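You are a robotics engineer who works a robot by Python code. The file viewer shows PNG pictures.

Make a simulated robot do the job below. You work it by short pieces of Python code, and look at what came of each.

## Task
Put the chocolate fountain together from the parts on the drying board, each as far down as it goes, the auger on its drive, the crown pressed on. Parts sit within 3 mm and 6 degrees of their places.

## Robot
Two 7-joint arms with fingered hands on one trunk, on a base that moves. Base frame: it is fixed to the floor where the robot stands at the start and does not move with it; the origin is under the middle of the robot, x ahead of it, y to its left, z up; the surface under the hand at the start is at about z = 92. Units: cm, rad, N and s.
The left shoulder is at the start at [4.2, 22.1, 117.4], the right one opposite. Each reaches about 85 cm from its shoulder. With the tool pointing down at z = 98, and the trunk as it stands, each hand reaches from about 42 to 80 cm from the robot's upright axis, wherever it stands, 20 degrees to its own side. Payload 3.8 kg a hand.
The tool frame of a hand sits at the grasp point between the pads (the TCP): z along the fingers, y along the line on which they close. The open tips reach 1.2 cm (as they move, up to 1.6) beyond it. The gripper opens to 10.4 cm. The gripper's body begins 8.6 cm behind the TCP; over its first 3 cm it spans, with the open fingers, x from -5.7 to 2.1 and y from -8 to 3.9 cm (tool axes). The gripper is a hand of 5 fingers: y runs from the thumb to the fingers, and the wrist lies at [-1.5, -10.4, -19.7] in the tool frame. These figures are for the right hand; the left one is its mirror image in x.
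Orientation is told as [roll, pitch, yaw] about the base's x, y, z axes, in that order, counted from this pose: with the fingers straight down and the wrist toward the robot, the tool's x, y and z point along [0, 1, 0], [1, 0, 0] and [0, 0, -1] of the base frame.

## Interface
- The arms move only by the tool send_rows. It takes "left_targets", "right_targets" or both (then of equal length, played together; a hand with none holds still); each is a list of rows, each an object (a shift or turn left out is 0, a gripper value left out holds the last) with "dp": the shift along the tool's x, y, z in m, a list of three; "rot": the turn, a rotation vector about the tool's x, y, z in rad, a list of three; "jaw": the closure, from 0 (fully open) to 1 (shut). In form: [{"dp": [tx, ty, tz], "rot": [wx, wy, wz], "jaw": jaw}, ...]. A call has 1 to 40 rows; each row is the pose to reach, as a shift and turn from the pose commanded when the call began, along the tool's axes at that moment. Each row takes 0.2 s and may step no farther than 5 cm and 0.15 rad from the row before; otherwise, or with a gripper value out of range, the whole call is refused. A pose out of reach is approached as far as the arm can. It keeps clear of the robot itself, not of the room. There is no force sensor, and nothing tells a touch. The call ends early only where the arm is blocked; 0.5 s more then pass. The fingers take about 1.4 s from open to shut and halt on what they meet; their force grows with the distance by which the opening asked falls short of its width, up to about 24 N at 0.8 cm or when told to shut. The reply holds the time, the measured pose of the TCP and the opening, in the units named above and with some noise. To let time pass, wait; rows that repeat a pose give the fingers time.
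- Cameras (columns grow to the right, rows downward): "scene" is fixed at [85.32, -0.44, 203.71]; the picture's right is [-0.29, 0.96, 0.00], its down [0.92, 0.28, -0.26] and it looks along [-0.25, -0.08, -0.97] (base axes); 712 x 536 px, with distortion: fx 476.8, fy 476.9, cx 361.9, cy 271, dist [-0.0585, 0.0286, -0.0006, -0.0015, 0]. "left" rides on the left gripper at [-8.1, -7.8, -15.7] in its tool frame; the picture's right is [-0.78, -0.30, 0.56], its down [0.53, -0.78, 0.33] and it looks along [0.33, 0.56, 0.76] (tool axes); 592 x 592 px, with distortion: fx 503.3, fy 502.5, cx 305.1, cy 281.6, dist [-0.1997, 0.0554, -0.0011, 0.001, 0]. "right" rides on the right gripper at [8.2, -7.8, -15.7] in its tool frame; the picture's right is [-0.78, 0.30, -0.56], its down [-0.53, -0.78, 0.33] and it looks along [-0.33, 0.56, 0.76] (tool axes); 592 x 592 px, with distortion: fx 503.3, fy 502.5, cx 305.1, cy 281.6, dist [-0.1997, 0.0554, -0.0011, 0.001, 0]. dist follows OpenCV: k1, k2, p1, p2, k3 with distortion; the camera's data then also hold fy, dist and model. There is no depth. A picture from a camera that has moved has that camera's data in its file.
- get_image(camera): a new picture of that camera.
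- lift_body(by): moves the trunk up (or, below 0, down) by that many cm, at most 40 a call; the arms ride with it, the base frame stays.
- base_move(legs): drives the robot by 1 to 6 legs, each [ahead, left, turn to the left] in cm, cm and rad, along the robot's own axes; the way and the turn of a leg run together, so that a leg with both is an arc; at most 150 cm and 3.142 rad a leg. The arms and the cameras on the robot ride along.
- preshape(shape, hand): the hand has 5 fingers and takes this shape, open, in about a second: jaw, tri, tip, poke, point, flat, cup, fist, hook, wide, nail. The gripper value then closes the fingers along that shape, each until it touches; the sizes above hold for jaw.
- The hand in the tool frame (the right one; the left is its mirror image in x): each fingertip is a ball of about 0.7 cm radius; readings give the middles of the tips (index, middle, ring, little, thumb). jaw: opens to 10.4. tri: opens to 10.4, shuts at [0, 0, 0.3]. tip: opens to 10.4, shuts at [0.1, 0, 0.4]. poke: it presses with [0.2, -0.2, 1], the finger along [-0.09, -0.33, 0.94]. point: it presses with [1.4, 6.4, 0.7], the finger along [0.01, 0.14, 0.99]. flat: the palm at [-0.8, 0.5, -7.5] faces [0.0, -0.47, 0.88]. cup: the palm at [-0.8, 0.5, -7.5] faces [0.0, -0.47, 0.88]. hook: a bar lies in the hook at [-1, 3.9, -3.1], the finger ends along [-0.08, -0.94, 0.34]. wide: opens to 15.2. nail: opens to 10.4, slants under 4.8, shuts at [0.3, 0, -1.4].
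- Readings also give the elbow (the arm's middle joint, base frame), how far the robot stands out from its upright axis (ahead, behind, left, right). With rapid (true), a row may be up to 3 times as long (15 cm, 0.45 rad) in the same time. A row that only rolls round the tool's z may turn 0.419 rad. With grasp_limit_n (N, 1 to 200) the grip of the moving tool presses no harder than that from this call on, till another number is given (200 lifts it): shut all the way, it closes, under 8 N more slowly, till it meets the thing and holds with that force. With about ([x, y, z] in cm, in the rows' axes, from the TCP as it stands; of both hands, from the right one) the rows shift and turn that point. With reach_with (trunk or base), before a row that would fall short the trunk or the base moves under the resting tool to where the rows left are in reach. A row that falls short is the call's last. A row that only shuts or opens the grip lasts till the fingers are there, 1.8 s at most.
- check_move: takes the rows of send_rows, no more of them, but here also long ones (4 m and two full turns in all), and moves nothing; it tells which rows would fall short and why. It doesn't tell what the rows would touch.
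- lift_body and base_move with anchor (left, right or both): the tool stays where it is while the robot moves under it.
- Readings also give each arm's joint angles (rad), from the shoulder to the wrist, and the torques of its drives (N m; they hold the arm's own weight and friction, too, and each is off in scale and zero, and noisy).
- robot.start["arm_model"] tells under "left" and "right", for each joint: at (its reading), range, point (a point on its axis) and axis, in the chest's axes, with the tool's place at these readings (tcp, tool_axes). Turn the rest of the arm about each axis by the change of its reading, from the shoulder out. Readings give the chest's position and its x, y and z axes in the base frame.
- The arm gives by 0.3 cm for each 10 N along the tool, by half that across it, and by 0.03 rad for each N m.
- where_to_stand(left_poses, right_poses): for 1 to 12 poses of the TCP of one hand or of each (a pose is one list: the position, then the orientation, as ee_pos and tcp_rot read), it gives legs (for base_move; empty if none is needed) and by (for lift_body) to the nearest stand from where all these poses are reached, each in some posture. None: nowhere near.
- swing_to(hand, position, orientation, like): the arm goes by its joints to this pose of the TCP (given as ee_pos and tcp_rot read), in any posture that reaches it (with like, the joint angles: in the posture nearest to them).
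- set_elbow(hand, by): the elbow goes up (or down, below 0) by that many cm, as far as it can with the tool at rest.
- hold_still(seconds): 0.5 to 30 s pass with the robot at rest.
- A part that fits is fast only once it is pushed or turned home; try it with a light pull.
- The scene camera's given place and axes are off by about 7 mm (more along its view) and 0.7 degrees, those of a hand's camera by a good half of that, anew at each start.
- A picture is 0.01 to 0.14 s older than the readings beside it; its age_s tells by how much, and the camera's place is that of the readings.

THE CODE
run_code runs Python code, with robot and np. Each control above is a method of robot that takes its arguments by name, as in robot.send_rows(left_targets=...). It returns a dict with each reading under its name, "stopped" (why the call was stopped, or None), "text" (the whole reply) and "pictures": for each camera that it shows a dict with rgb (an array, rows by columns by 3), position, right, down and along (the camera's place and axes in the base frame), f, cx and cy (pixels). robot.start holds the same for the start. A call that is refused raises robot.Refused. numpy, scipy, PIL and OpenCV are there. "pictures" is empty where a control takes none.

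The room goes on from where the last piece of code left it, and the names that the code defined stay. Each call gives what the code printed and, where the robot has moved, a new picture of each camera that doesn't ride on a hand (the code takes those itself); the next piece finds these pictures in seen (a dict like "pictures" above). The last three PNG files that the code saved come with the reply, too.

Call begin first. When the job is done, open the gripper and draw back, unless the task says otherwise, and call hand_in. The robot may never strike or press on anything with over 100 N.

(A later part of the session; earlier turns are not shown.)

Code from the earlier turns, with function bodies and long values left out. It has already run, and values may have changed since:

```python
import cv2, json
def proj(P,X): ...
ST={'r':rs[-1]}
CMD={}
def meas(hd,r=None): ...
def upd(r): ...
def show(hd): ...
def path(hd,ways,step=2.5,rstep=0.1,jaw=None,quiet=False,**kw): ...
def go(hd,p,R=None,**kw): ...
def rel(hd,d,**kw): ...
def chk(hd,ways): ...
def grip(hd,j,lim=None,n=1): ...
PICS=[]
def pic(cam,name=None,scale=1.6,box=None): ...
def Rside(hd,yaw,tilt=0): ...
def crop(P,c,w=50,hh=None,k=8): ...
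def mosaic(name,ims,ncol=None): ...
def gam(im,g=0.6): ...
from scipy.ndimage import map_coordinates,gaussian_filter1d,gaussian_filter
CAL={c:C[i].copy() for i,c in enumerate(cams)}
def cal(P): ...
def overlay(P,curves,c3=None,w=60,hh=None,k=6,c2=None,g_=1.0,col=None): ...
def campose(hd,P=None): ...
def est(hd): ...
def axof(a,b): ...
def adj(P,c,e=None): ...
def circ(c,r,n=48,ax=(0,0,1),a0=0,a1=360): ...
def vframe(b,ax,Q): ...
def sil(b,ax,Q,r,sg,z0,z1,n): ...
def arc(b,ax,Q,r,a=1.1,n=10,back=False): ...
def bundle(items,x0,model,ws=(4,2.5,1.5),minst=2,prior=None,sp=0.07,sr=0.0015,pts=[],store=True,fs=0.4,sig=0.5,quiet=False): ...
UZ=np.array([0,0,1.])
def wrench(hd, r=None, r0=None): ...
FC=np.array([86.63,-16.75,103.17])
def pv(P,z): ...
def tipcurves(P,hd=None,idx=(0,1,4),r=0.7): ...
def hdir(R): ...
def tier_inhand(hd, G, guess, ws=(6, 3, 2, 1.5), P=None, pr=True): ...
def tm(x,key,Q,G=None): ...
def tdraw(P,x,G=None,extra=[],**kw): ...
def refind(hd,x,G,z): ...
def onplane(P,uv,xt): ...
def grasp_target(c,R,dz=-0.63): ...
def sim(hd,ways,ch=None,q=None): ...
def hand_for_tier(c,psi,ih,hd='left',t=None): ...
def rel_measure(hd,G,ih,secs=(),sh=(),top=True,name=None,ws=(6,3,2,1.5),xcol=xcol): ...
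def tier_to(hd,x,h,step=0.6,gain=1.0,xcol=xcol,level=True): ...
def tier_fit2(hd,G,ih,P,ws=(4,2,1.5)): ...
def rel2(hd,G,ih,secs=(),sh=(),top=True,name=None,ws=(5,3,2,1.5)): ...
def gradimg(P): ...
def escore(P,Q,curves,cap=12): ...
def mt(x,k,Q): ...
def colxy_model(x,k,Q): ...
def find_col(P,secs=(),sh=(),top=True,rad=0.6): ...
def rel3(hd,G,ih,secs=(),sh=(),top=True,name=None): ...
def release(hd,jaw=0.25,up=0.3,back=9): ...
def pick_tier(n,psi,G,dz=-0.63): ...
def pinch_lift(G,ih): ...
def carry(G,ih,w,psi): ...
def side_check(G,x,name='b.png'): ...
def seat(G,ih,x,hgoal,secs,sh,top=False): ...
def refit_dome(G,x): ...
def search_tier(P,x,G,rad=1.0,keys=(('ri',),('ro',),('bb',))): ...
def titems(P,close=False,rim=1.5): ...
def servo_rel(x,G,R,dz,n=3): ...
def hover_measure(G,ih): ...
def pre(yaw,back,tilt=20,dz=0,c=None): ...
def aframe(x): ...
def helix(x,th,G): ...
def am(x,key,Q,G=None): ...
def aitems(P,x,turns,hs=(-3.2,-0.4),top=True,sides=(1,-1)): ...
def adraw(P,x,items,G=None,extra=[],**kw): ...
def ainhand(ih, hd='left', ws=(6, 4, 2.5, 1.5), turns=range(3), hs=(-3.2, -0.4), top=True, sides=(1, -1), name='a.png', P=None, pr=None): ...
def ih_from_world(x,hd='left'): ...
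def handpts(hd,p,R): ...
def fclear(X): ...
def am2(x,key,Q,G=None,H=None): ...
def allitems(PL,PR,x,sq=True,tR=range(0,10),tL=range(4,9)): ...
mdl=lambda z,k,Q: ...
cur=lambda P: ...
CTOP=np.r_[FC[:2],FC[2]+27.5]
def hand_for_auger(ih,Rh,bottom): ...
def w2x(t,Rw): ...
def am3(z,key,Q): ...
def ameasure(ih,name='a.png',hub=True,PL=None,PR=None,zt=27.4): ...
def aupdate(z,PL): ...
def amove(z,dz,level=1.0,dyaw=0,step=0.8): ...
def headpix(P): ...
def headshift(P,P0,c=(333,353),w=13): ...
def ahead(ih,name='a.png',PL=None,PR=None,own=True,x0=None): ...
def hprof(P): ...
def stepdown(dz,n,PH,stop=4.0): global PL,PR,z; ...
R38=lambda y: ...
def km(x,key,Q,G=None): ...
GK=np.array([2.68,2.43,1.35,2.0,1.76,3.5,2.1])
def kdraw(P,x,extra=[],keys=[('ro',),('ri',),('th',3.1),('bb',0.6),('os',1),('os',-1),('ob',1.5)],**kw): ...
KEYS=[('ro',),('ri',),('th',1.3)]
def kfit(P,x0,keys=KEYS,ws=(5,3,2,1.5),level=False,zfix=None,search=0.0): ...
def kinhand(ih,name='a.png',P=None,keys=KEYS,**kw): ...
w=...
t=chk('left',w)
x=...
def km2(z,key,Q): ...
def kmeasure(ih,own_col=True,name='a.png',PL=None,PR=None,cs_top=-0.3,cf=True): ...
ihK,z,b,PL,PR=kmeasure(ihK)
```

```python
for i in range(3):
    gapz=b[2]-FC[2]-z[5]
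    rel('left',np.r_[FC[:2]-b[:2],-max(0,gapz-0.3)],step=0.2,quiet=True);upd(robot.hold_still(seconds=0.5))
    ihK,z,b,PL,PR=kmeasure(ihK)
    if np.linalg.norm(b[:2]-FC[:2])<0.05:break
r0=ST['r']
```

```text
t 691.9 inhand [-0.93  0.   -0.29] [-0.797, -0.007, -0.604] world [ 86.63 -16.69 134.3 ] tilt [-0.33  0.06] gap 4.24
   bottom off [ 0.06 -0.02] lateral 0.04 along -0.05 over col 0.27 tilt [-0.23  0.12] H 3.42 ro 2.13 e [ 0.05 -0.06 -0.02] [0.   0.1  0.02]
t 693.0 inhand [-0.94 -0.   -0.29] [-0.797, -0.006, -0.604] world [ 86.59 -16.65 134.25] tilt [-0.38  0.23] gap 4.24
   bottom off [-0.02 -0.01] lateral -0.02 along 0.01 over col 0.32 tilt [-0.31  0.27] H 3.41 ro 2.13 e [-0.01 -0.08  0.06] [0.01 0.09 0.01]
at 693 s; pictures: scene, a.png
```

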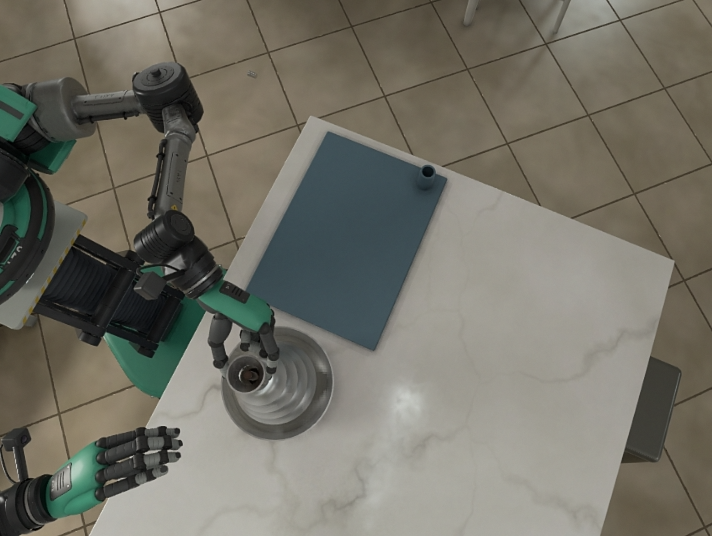

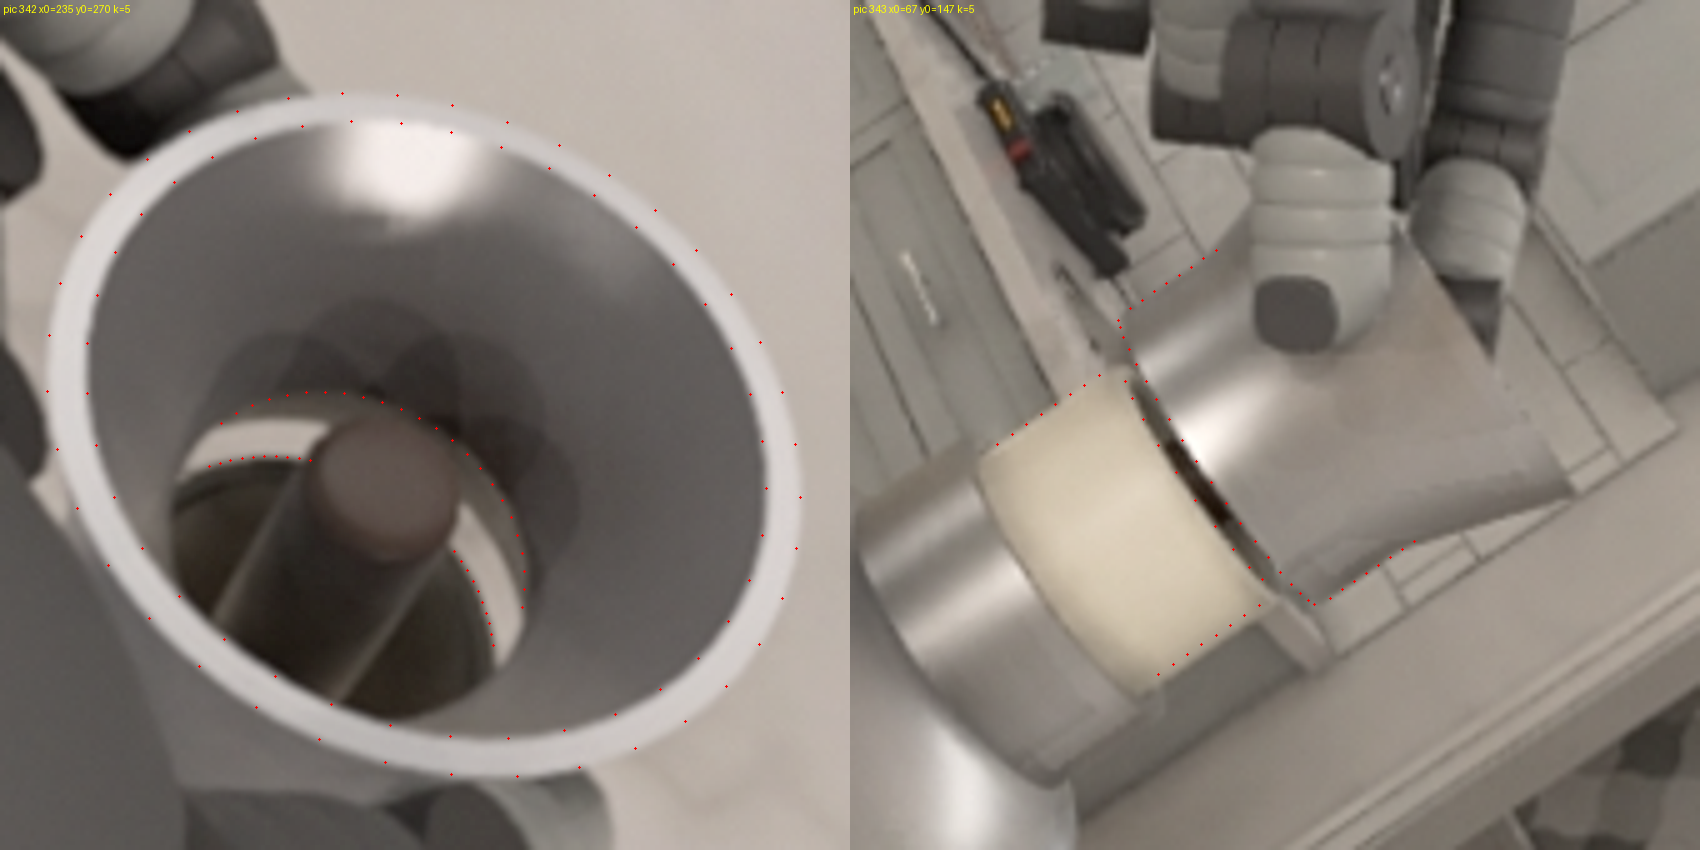

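```python
def kgap(P):
    Q=adj(P,CAL[P['cam']],None);d,u,D=vframe(CTOP,UZ,Q);zs=np.arange(127,132,0.01);im=P['rgb'].astype(np.float32);o=[]
    for a in(-0.6,0,0.6):
        def edge_(r,sgn):
            off=CTOP+r*(np.sin(a)*u-np.cos(a)*d)
            uv=proj(Q,np.c_[np.tile(off[:2],(len(zs),1)),zs]).astype(np.float32);pr=cv2.remap(im,uv[None,:,0].copy(),uv[None,:,1].copy(),cv2.INTER_LINEAR)[0]
            yel=(pr[:,1]-pr[:,2]);gq=sgn*gaussian_filter1d(yel,5,order=1);m=(zs>128.0)&(zs<129.1) if sgn>0 else (zs>128.9)&(zs<131.3)
            return zs[m][gq[m].argmax()]
        o.append(edge_(2.13,-1)-edge_(1.72,1))
    return np.array(o)
def kstep(dz,n,r0,stop=4.0,lim=0.35):
    global ihK,PL,PR,x
    i0=ihK[0].copy()
    for i in range(n):
        rel('left',(0,0,-dz),step=0.15,quiet=True);PR=pic('right');ihK,x,PL=kinhand(ihK,name=None);Fw=wrench('left',r0=r0)
        print('     cmd %.2f showing'%CMD['left'][0][2],kgap(PR),'F',Fw)
        if Fw[2]>stop or np.linalg.norm(ihK[0]-i0)>lim or np.abs(np.degrees(x[3:5])).max()>3:break
    mosaic('a.png',[kdraw(PL,x,keys=KEYS,c2=(320,355),w=85,hh=85,k=5,g_=0.8),gam(crop(PR,proj(cal(PR),CTOP+[0,0,0.5])[0],85,85,5)[0],0.8)])
print(kgap(PR))
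kstep(0.25,8,r0)
```

```text
[2.1  2.13 2.23]
t 693.7 inhand [-0.93  0.   -0.28] [-0.796, -0.008, -0.605] world [ 86.57 -16.68 134.09] tilt [-0.37  0.16] gap 4.24
     cmd 133.13 showing [2.13 2.08 2.14] F [-0.16 -0.48  0.1 ]
t 694.4 inhand [-0.94 -0.   -0.3 ] [-0.797, -0.005, -0.603] world [ 86.45 -16.59 133.73] tilt [-0.27  0.31] gap 4.24
     cmd 132.88 showing [1.88 1.9  1.91] F [0.57 0.38 0.04]
t 695.1 inhand [-0.94 -0.   -0.3 ] [-0.798, -0.007, -0.602] world [ 86.51 -16.71 133.61] tilt [-0.2   0.27] gap 4.24
     cmd 132.63 showing [1.63 1.61 1.67] F [ 1.29  1.18 -0.2 ]
t 695.8 inhand [-0.94 -0.01 -0.33] [-0.794, -0.003, -0.608] world [ 86.48 -16.48 133.33] tilt [-0.62  0.25] gap 4.24
     cmd 132.38 showing [1.38 1.37 1.37] F [0.56 0.36 0.1 ]
t 696.7 inhand [-0.94 -0.   -0.31] [-0.798, -0.006, -0.603] world [ 86.5  -16.59 133.16] tilt [-0.23  0.21] gap 4.24
     cmd 132.13 showing [1.14 1.14 1.21] F [-1.05 -0.97  0.5 ]
t 697.3 inhand [-0.94 -0.01 -0.33] [-0.786, -0.001, -0.619] world [ 86.44 -16.77 132.72] tilt [-1.53  0.31] gap 4.24
     cmd 131.88 showing [0.94 0.88 0.99] F [0.84 0.53 0.16]
t 697.9 inhand [-0.98 -0.   -0.31] [-0.801, -0.01, -0.598] world [ 86.57 -16.65 132.82] tilt [0.07 0.05] gap 4.24
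     cmd 131.63 showing [0.86 0.86 0.86] F [-1.35 -1.71  2.87]
t 698.8 inhand [-1.19 -0.05 -0.51] [-0.795, -0.039, -0.605] world [ 86.51 -16.7  132.41] tilt [ 0.08 -1.56] gap 4.02
     cmd 131.38 showing [0.89 0.86 0.87] F [ 0.6   0.54 -2.46]
at 699 s; pictures: scene, a.png
```

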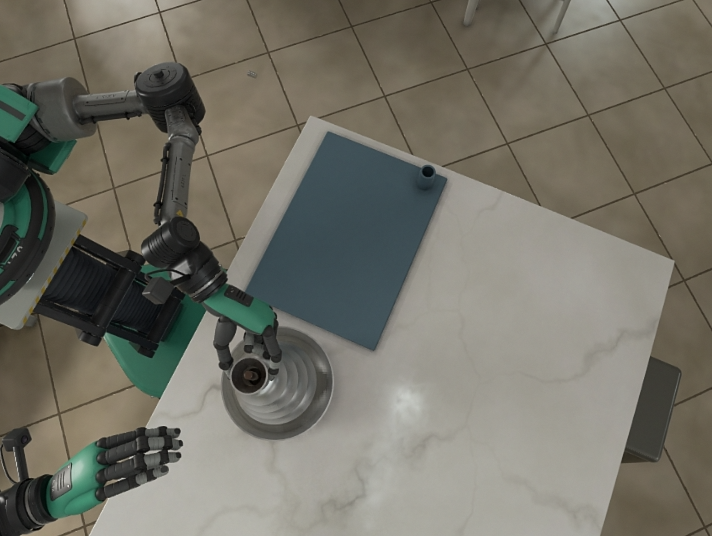

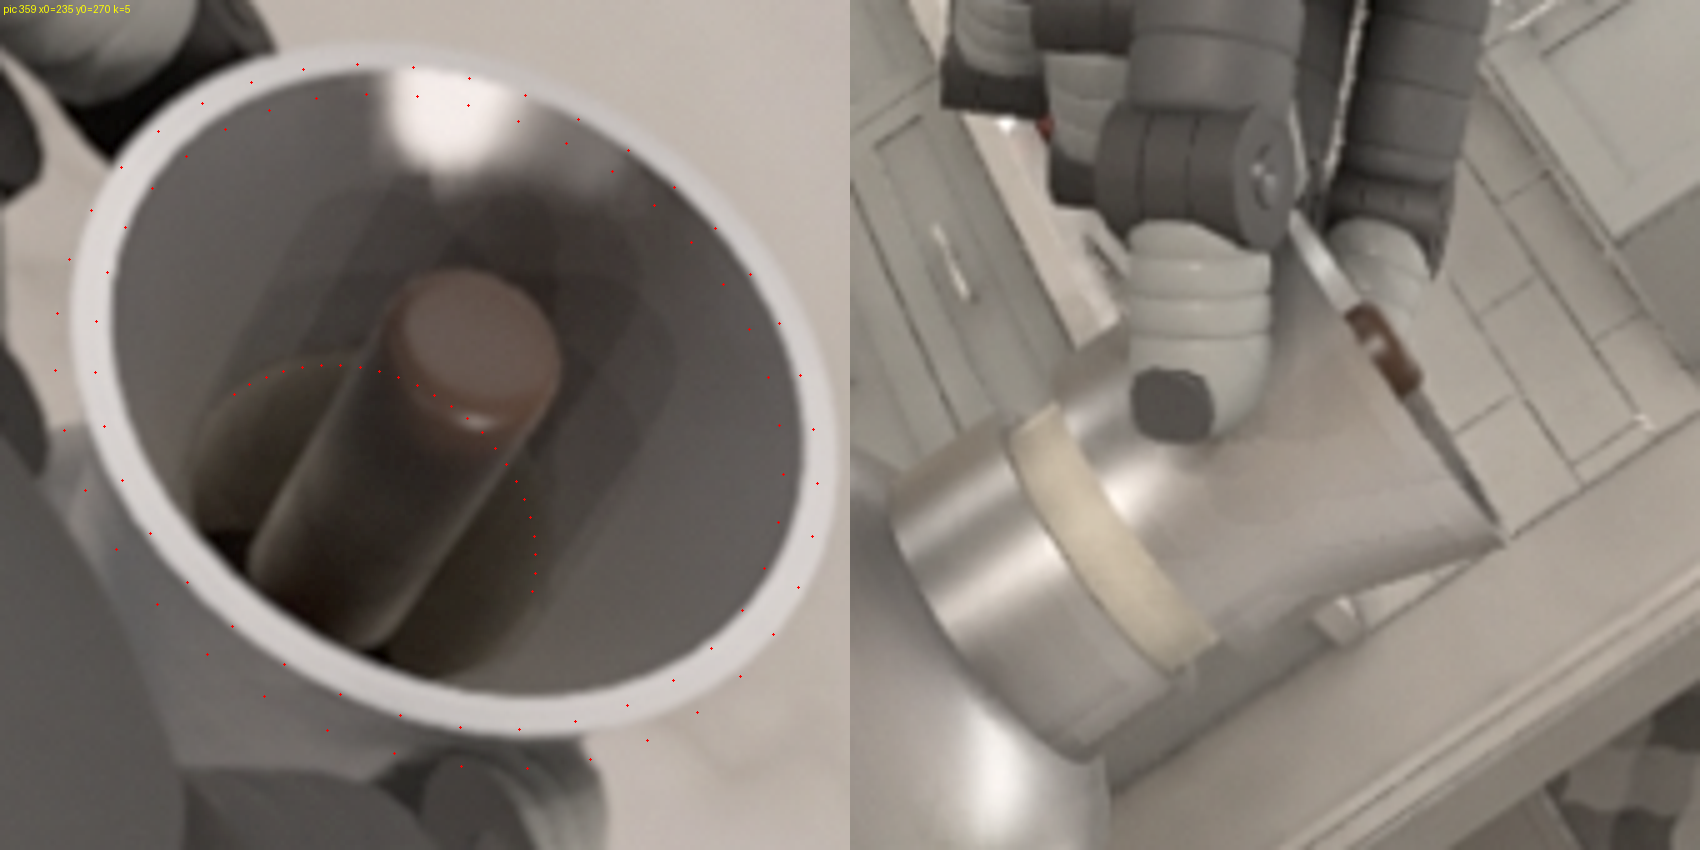

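```python
ihK=(np.array([-1.35,0,-0.62]),np.array([-0.797,-0.006,-0.604]))
ihK,x,PL=kinhand(ihK,name=None,ws=(3,2,1.5),search=0.3)
for i in range(3):
    rel('left',(0,0,0.2),step=0.1,quiet=True);PR=pic('right');ihK,x,PL=kinhand(ihK,name=None);Fw=wrench('left',r0=r0);g_=kgap(PR)
    print('     cmd %.2f showing'%CMD['left'][0][2],g_,'F',Fw)
    if g_.mean()>1.05 or Fw[2]<-5:break
mosaic('a.png',[kdraw(PL,x,keys=KEYS,c2=(320,355),w=85,hh=85,k=5,g_=0.8),gam(crop(PR,proj(cal(PR),CTOP+[0,0,0.5])[0],85,85,5)[0],0.8)])
```

```text
t 698.8 inhand [-1.45  0.01 -0.64] [-0.803, -0.006, -0.596] world [ 86.55 -16.63 132.7 ] tilt [0.25 0.44] gap 4.02
t 699.4 inhand [-1.4   0.01 -0.62] [-0.802, -0.009, -0.598] world [ 86.58 -16.66 132.84] tilt [0.2  0.37] gap 3.96
     cmd 131.58 showing [0.89 0.82 0.87] F [ 1.05  1.14 -5.19]
at 699 s; pictures: scene, a.png
```

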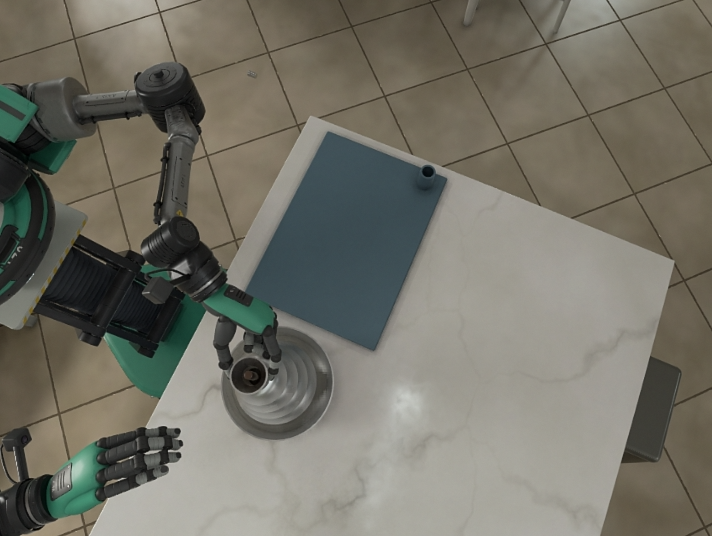

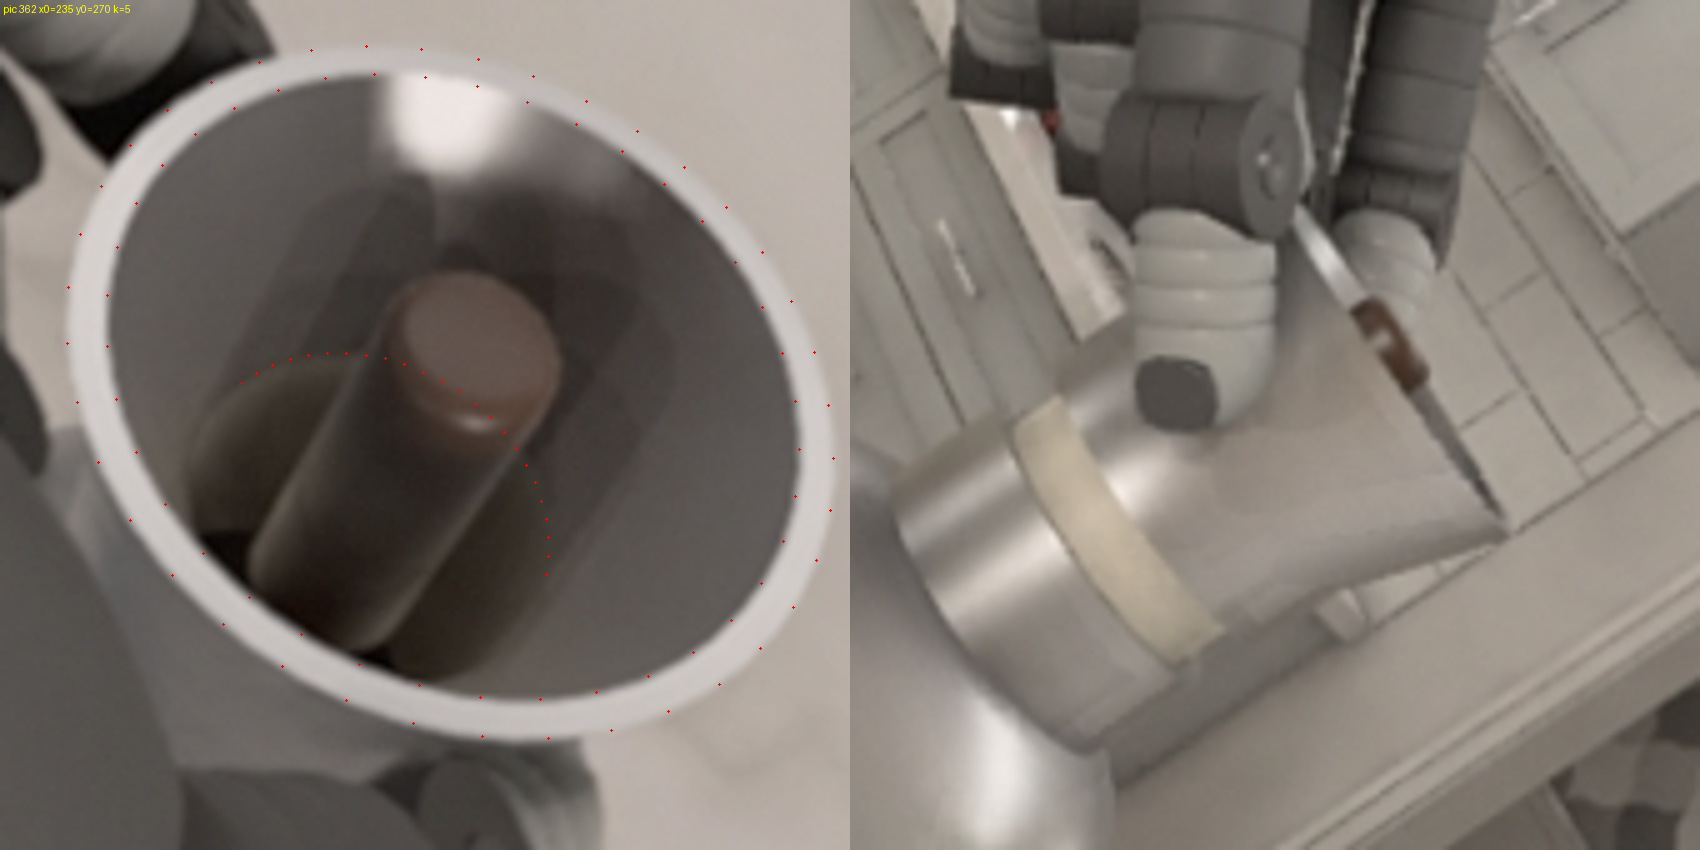

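```python
Ppull=PR
rel('left',(0,0,-0.25),step=0.1,quiet=True);PR=pic('right');print(kgap(PR),wrench('left',r0=r0))
Rs=[P for P in PICS[340:] if P['cam']=='right']
def shift(P,P0,c,w=14):
    c=np.round(c).astype(int);f=lambda P:cv2.resize(P['rgb'].astype(np.float32).mean(2),None,fx=5,fy=5,interpolation=cv2.INTER_CUBIC)
    a=f(P0)[(c[1]-w)*5:(c[1]+w)*5,(c[0]-w)*5:(c[0]+w)*5];b=f(P)[(c[1]-w-6)*5:(c[1]+w+6)*5,(c[0]-w-6)*5:(c[0]+w+6)*5]
    m=cv2.matchTemplate(b,a,cv2.TM_CCOEFF_NORMED);j,i=np.unravel_index(m.argmax(),m.shape);return (np.array([i,j])-30)/5
Q=cal(Rs[0]);d,u,D=vframe(CTOP,UZ,Q)
pts={'bg':(95,175),'bg2':(150,90),'tierC':proj(Q,np.r_[FC[:2],FC[2]+20.9]+4.3*u)[0],'tierB':proj(Q,np.r_[FC[:2],FC[2]+16]+5.2*u)[0]}
for P in Rs:print(P['id'],P['st']['t'],{k:shift(P,Rs[0],c).tolist() for k,c in pts.items() if min(c)>22})
```

```text
[0.91 0.86 0.86] [ 0.85  1.   -1.43]
341 691.9 {'bg': [0.0, 0.0], 'bg2': [0.0, 0.0], 'tierC': [0.0, 0.0], 'tierB': [0.0, 0.0]}
343 693.0 {'bg': [0.0, 0.0], 'bg2': [0.2, -1.4], 'tierC': [0.0, 0.0], 'tierB': [0.0, 0.0]}
344 693.7 {'bg': [0.0, 0.0], 'bg2': [-2.8, 2.0], 'tierC': [0.0, 0.0], 'tierB': [0.0, 0.0]}
346 694.4 {'bg': [0.2, 0.0], 'bg2': [-6.0, 3.4], 'tierC': [0.0, 0.0], 'tierB': [0.0, 0.0]}
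348 695.1 {'bg': [0.4, 0.8], 'bg2': [-6.0, 5.2], 'tierC': [0.0, 0.0], 'tierB': [0.0, 0.0]}
350 695.8 {'bg': [0.2, 0.2], 'bg2': [-6.0, 6.0], 'tierC': [0.0, 0.0], 'tierB': [-0.4, 0.6]}
352 696.7 {'bg': [-2.6, -6.0], 'bg2': [-6.0, -6.0], 'tierC': [0.0, 0.2], 'tierB': [-0.4, 0.8]}
354 697.3 {'bg': [-3.2, -6.0], 'bg2': [-6.0, -6.0], 'tierC': [0.0, 0.0], 'tierB': [-0.4, 0.8]}
356 697.9 {'bg': [-3.4, -6.0], 'bg2': [-6.0, -6.0], 'tierC': [-0.2, 0.0], 'tierB': [-0.4, 0.8]}
358 698.8 {'bg': [3.2, 6.0], 'bg2': [-6.0, -6.0], 'tierC': [0.2, -0.2], 'tierB': [0.2, -0.2]}
361 699.4 {'bg': [3.4, 6.0], 'bg2': [-6.0, -6.0], 'tierC': [0.2, -0.2], 'tierB': [0.2, -0.4]}
363 700.4 {'bg': [3.0, 6.0], 'bg2': [-6.0, -6.0], 'tierC': [0.0, 0.0], 'tierB': [0.4, 0.2]}
at 700 s; pictures: scene
```

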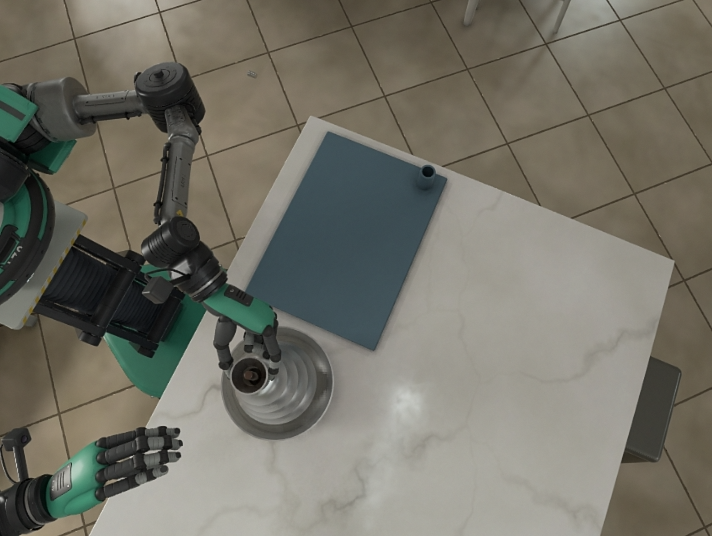

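```python
grip('left',0.25)
c0=CMD['left'][0];hdv=hdir(CMD['left'][1])
path('left',[(c0-0.4*hdv+[0,0,1.5],None),(c0-1.5*hdv+[0,0,6],None)],step=0.8)
upd(robot.hold_still(seconds=0.5));PR=pic('right');print('showing',kgap(PR));PRrel=PR
KT=np.r_[FC[:2],132.8]
for tl in (90,80,70,60):
    for yw in (0,20,40):
        Rp=Rside('left',yw,tl);w=[(KT+[0,0,6],Rp),(KT+[0,0,0.3],Rp)]
        print(tl,yw,chk('left',w)[:60].split('\n')[0],end='');sim('left',w)
gam(crop(PR,proj(cal(PR),CTOP+[0,0,0.5])[0],85,85,5)[0],0.8).save('a.png')
```

```text
gap 7.99 tips [[0.02, 4.61, 0.36], [0.91, -0.4, -4.68], [2.54, -0.66, -5.55], [3.58, -0.77, -6.18], [0.02, -4.72, 0.31]]
left [84.68, -17.07, 137.24] [-0.925, 0.012, 1.833] gap 7.99 q [1.766, 0.557, -1.225, 1.511, 1.143, -1.093, 1.735] elbow [45.93, -46.84, 133.77] base [77.6, -78.12, 1.454] chest [77.49, -80.37, 128.21]
   err [-0.13  0.09 -0.09] [-0.005, 0.0, 0.0]
showing [0.88 0.86 0.88]
90 0 every row is in reach  sim: worst mg 0.00 err 15.34 q [ 2.13 -0.4  -1.38  0.03  1.31 -1.37  0.25] elbow [ 72.5  -53.7  141.59] min elbow z 135
90 20 left hand would fall short: row 4, 5 (row 4: the arm is stre  sim: worst mg 0.00 err 3.30 q [ 2.05 -0.37 -1.49  0.15  1.18 -1.6   0.92] elbow [ 71.97 -52.15 139.69] min elbow z 136
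90 40 left hand would fall short: row 4, 5 (row 4: the arm is stre  sim: worst mg 0.16 err 6.34 q [ 2.05 -0.24 -1.56  0.45  1.18 -1.81  1.36] elbow [ 68.72 -50.31 140.12] min elbow z 136
80 0 every row is in reach  sim: worst mg 0.36 err 0.00 q [ 1.97  0.11 -1.39  0.89  1.31 -1.45  0.96] elbow [ 58.75 -46.84 139.21] min elbow z 135
80 20 every row is in reach  sim: worst mg 0.19 err 0.00 q [ 2.01 -0.   -1.47  0.79  1.22 -1.58  1.27] elbow [ 62.04 -47.79 140.12] min elbow z 136
80 40 left hand would fall short: row 3, 4 (row 3: the arm is stre  sim: worst mg 0.00 err 4.07 q [ 2.06 -0.4  -1.5   0.03  1.13 -1.61  1.23] elbow [ 72.66 -52.66 139.65] min elbow z 136
70 0 every row is in reach  sim: worst mg 0.53 err 0.00 q [ 1.91  0.24 -1.34  1.05  1.33 -1.36  1.07] elbow [ 55.14 -46.13 137.67] min elbow z 135
70 20 every row is in reach  sim: worst mg 0.46 err 0.00 q [ 1.97  0.16 -1.42  1.04  1.21 -1.49  1.45] elbow [ 57.25 -46.69 139.11] min elbow z 136
70 40 every row is in reach  sim: worst mg 0.28 err 0.00 q [ 2.01  0.01 -1.49  0.89  1.15 -1.65  1.73] elbow [ 61.6  -47.67 140.08] min elbow z 136
60 0 every row is in reach  sim: worst mg 0.66 err 0.00 q [ 1.84  0.34 -1.28  1.18  1.34 -1.25  1.16] elbow [ 52.03 -45.79 135.69] min elbow z 135
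60 20 every row is in reach  sim: worst mg 0.57 err 0.00 q [ 1.91  0.3  -1.38  1.24  1.16 -1.39  1.6 ] elbow [ 53.43 -46.14 137.39] min elbow z 136
60 40 every row is in reach  sim: worst mg 0.39 err 0.00 q [ 1.97  0.16 -1.46  1.16  1.08 -1.58  1.92] elbow [ 57.25 -46.64 138.99] min elbow z 136
at 705 s; pictures: scene, a.png
```

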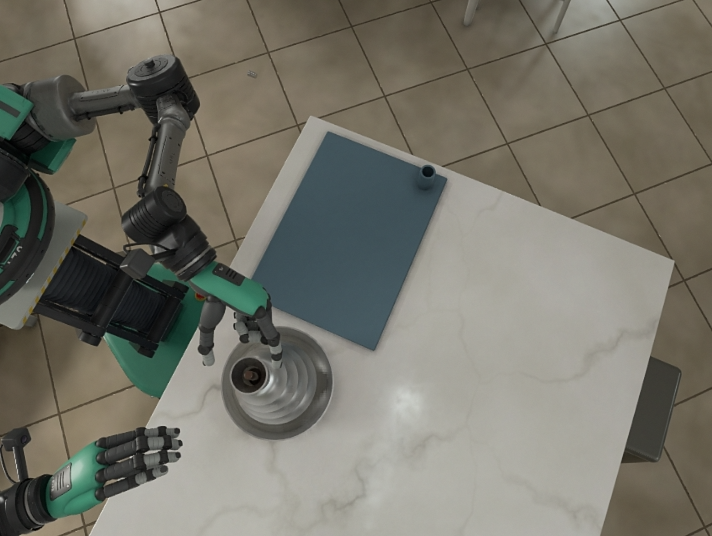

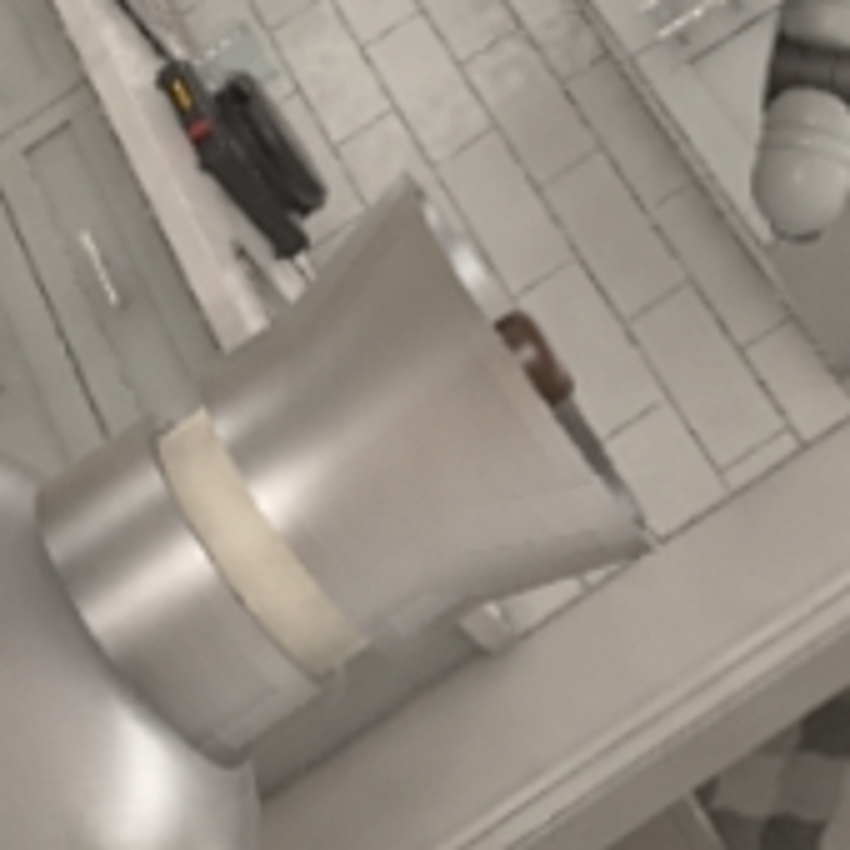

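```python
Rp=Rside('left',5,75);tipm=np.array([0,-0.03,0.36])
pp=KT+[0,0,1.7]-Rp@tipm
w=[(pp+[0,0,3.5],Rp),(pp,Rp)];t=chk('left',w);print(t[:30])
path('left',w[:1],step=1.5,rstep=0.08,quiet=True)
grip('left',0.63,lim=200)
path('left',w[1:],step=0.8);upd(robot.hold_still(seconds=0.5))
def presscheck():
    P=pic('left');x=kfit(P,np.r_[KT,0,0],keys=[('ro',),('ri',)],level=True,search=0.5);p,R=campose('left',P)
    tp=p+np.array(ST['r']['left_fingertips'])[[0,4]]@R.T-x[:3]
    print('crown',x[:3],'tips rel',tp.round(2).tolist(),'radii',np.linalg.norm(tp[:,:2],axis=1),'mid',tp.mean(0));PR=pic('right')
    mosaic('a.png',[kdraw(P,x,keys=[('ro',),('ri',)],extra=[tipcurves(P,idx=(0,4))],c2=(310,380),w=110,hh=110,k=4,g_=0.8),gam(crop(PR,proj(cal(PR),CTOP+[0,0,2])[0],110,110,4)[0],0.8)])
    return tp,P,PR
tp,P,PR=presscheck()
```

```text
every row is in reach
left fin
gap 3.64 tips [[0.04, 2.65, 0.35], [0.91, -0.4, -4.68], [2.54, -0.65, -5.51], [3.58, -0.77, -6.18], [0.01, -2.63, 0.29]]
left [86.37, -16.61, 134.76] [-0.263, 0.001, 1.661] gap 3.8 q [1.977, 0.148, -1.388, 0.935, 1.306, -1.443, 1.087] elbow [57.81, -46.69, 139.9] base [77.6, -78.12, 1.454] chest [77.49, -80.32, 128.69]
   err [-0.16  0.12 -0.09] [-0.001, -0.001, 0.003]
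crown [ 86.51 -16.57 132.8 ] tips rel [[-0.28, 2.42, 1.77], [0.2, -2.84, 1.84]] radii [2.43 2.85] mid [-0.04 -0.21  1.81]
at 711 s; pictures: scene, a.png
```

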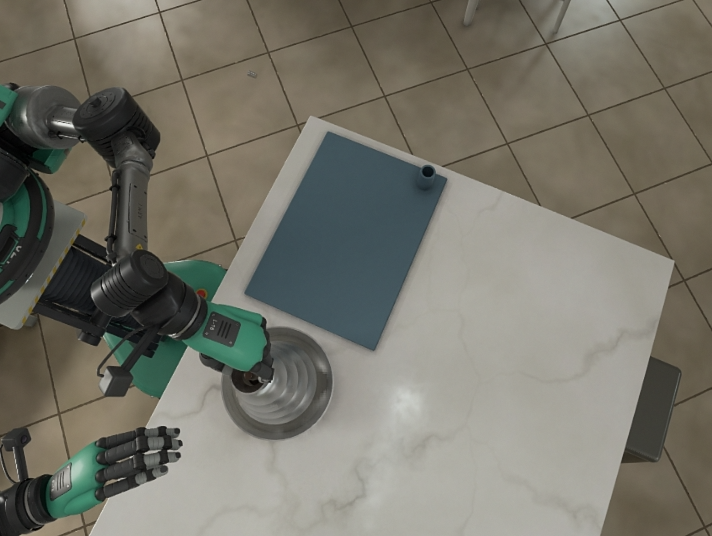

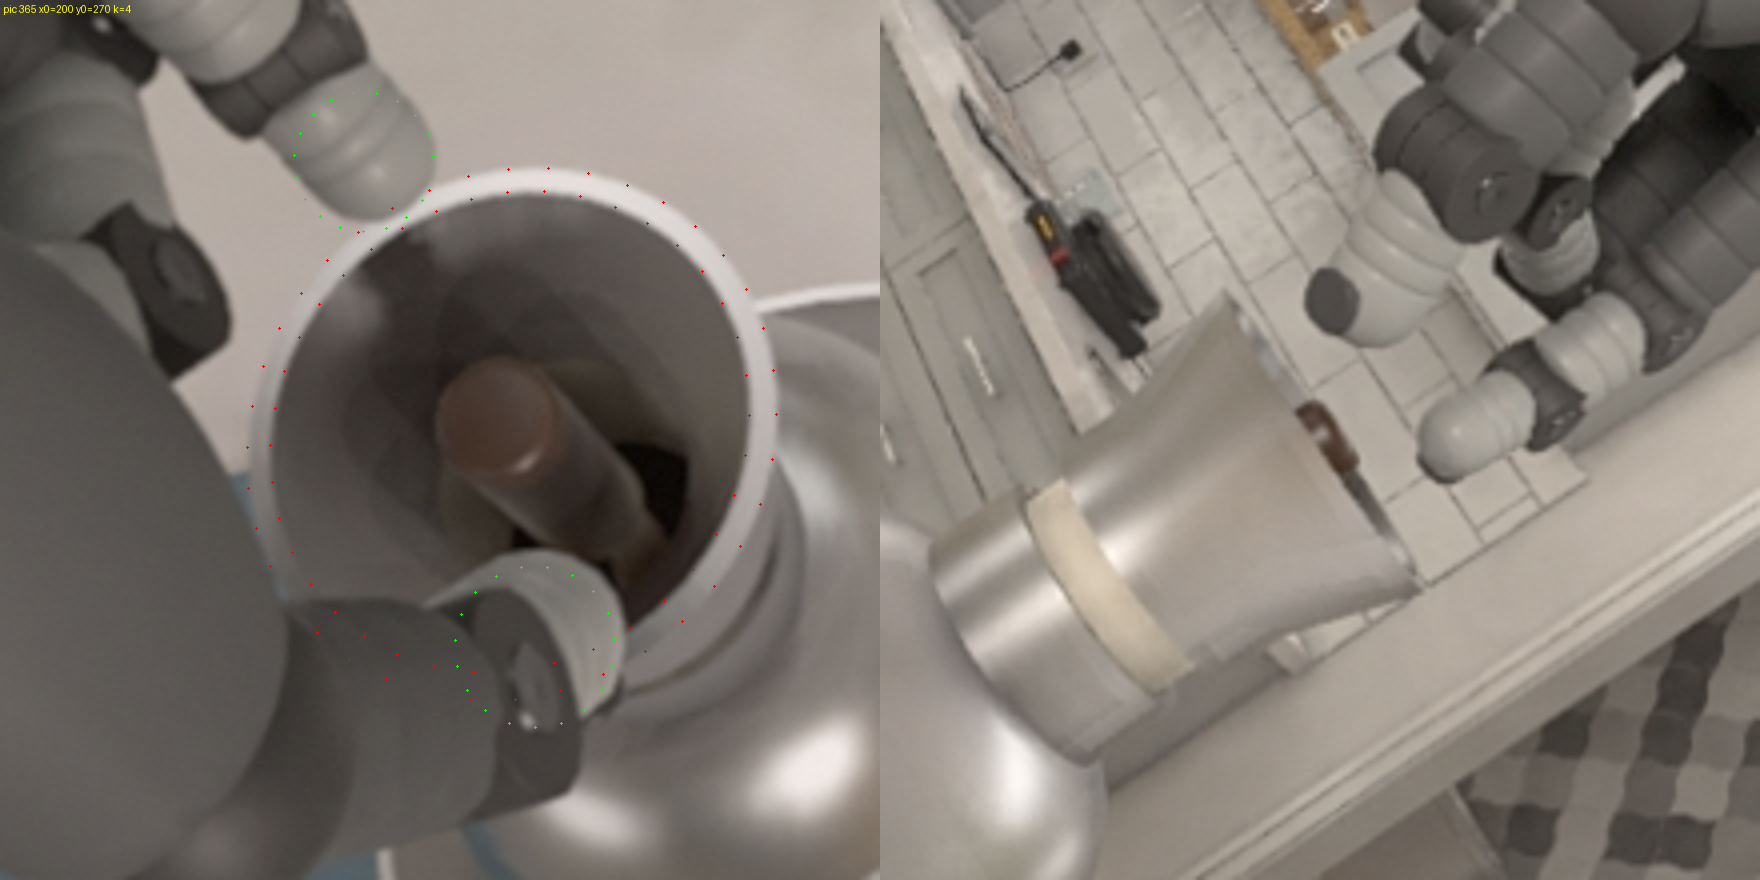

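```python
rel('left',(0.04,0.18,-0.7),step=0.3,quiet=True);upd(robot.hold_still(seconds=0.5))
tp,P,PR0=presscheck();r0=ST['r']
mid=tp.mean(0)
if np.linalg.norm(mid[:2])>0.08:rel('left',np.r_[-mid[:2],0],step=0.2,quiet=True)
Q=cal(PR0);d,u,D=vframe(CTOP,UZ,Q);cC=proj(Q,np.r_[FC[:2],FC[2]+20.9]+4.3*u)[0]
for i in range(9):
    rel('left',(0,0,-0.2),step=0.1,quiet=True);PR=pic('right');Fw=wrench('left',r0=r0);tips=np.array(ST['r']['left_fingertips'])[[0,4]]
    sh_=shift(PR,PR0,cC)
    print('cmd %.2f z %.2f'%(CMD['left'][0][2],est('left')[0][2]),'showing',kgap(PR),'F',Fw,'tips',tips.tolist(),'tier px',sh_)
    if Fw[2]>20 or np.linalg.norm(sh_)>3 or np.abs(np.abs(tips[:,1])-2.63).max()>0.6:break
tp,P,PR=presscheck()
```

```text
crown [ 86.5  -16.67 132.76] tips rel [[-0.28, 2.67, 1.03], [0.2, -2.59, 1.11]] radii [2.68 2.6 ] mid [-0.04  0.04  1.07]
cmd 133.95 z 134.04 showing [0.87 0.82 0.8 ] F [ 0.09 -0.52  0.12] tips [[0.04, 2.65, 0.35], [0.01, -2.63, 0.29]] tier px [0. 0.]
cmd 133.75 z 133.93 showing [0.88 0.83 0.88] F [-0.28  0.73  4.75] tips [[0.04, 2.65, 0.35], [-0.11, -2.62, 0.32]] tier px [-0.2  0.2]
cmd 133.55 z 133.84 showing [0.89 0.85 0.89] F [-0.4  -0.54  7.93] tips [[0.04, 2.65, 0.35], [-0.07, -2.68, 0.3]] tier px [-0.4  0.6]
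cmd 133.35 z 133.96 showing [0.9  0.86 0.85] F [0.23 0.76 9.9 ] tips [[0.04, 2.65, 0.35], [-0.07, -2.68, 0.3]] tier px [-0.4  0.4]
cmd 133.15 z 133.93 showing [0.85 0.86 0.86] F [ 0.1  -0.16 12.85] tips [[0.04, 2.65, 0.35], [-0.07, -2.68, 0.3]] tier px [-0.4  0.4]
cmd 132.95 z 134.05 showing [0.88 0.87 0.9 ] F [ 0.38 -0.16 16.3 ] tips [[0.04, 2.65, 0.35], [-0.07, -2.68, 0.3]] tier px [-0.6  0.6]
cmd 132.75 z 133.90 showing [0.84 0.79 0.87] F [-0.24 -0.86 19.69] tips [[0.04, 2.65, 0.35], [0.04, -2.66, 0.3]] tier px [-0.6  0.6]
cmd 132.55 z 133.88 showing [0.84 0.88 0.95] F [ 0.53 -0.83 21.28] tips [[0.04, 2.65, 0.35], [0.04, -2.66, 0.3]] tier px [-0.8  0.8]
crown [ 86.62 -17.02 132.81] tips rel [[-0.31, 2.75, 0.7], [0.14, -2.54, 0.79]] radii [2.76 2.55] mid [-0.08  0.1   0.74]
at 718 s; pictures: scene, a.png
```

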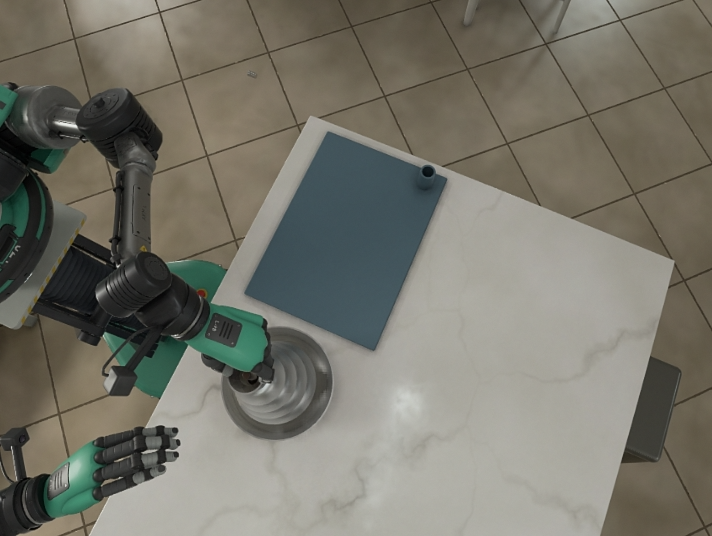

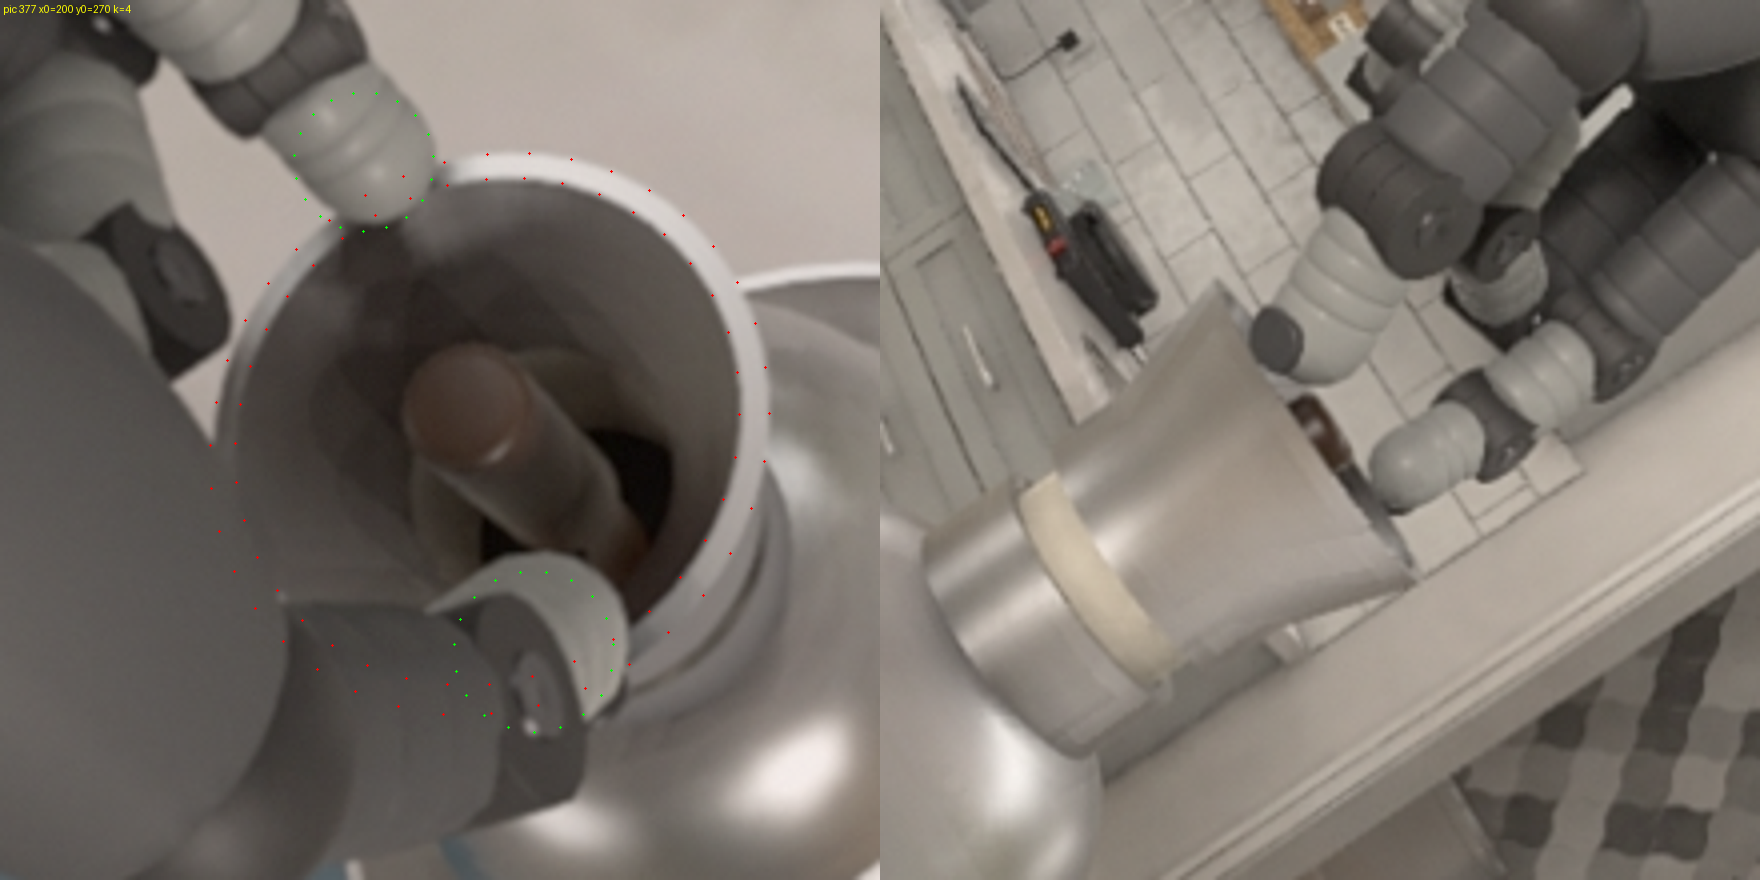

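```python
for i in range(3):
    rel('left',(0,0,-0.2),step=0.1,quiet=True);PR=pic('right');Fw=wrench('left',r0=r0);tips=np.array(ST['r']['left_fingertips'])[[0,4]];sh_=shift(PR,PR0,cC)
    print('cmd %.2f z %.2f'%(CMD['left'][0][2],est('left')[0][2]),'showing',kgap(PR),'F',Fw,'tips',tips.tolist(),'tier px',sh_)
    if Fw[2]>26 or np.linalg.norm(sh_)>3 or np.abs(np.abs(tips[:,1])-2.63).max()>0.6:break
upd(robot.hold_still(seconds=1.5));PR=pic('right');print(kgap(PR),wrench('left',r0=r0))
go('left',np.r_[CMD['left'][0][:2],134.3],step=0.3,quiet=True);go('left',np.r_[CMD['left'][0][:2],135.0],step=0.4,quiet=True)
upd(robot.hold_still(seconds=0.5))
tp,P,PR=presscheck();print('showing',kgap(PR),'tier px',shift(PR,PR0,cC))
```

```text
cmd 132.35 z 133.86 showing [0.89 0.85 0.93] F [ 0.25 -0.68 26.08] tips [[0.04, 2.65, 0.35], [-0.17, -2.71, 0.29]] tier px [-0.8  0.8]
[0.86 0.83 0.88] [-1.22 -1.39 24.27]
crown [ 86.49 -16.68 132.68] tips rel [[-0.14, 2.71, 1.85], [0.37, -2.63, 1.95]] radii [2.71 2.65] mid [0.12 0.04 1.9 ]
showing [0.89 0.87 0.85] tier px [0. 0.]
at 725 s; pictures: scene, a.png
```

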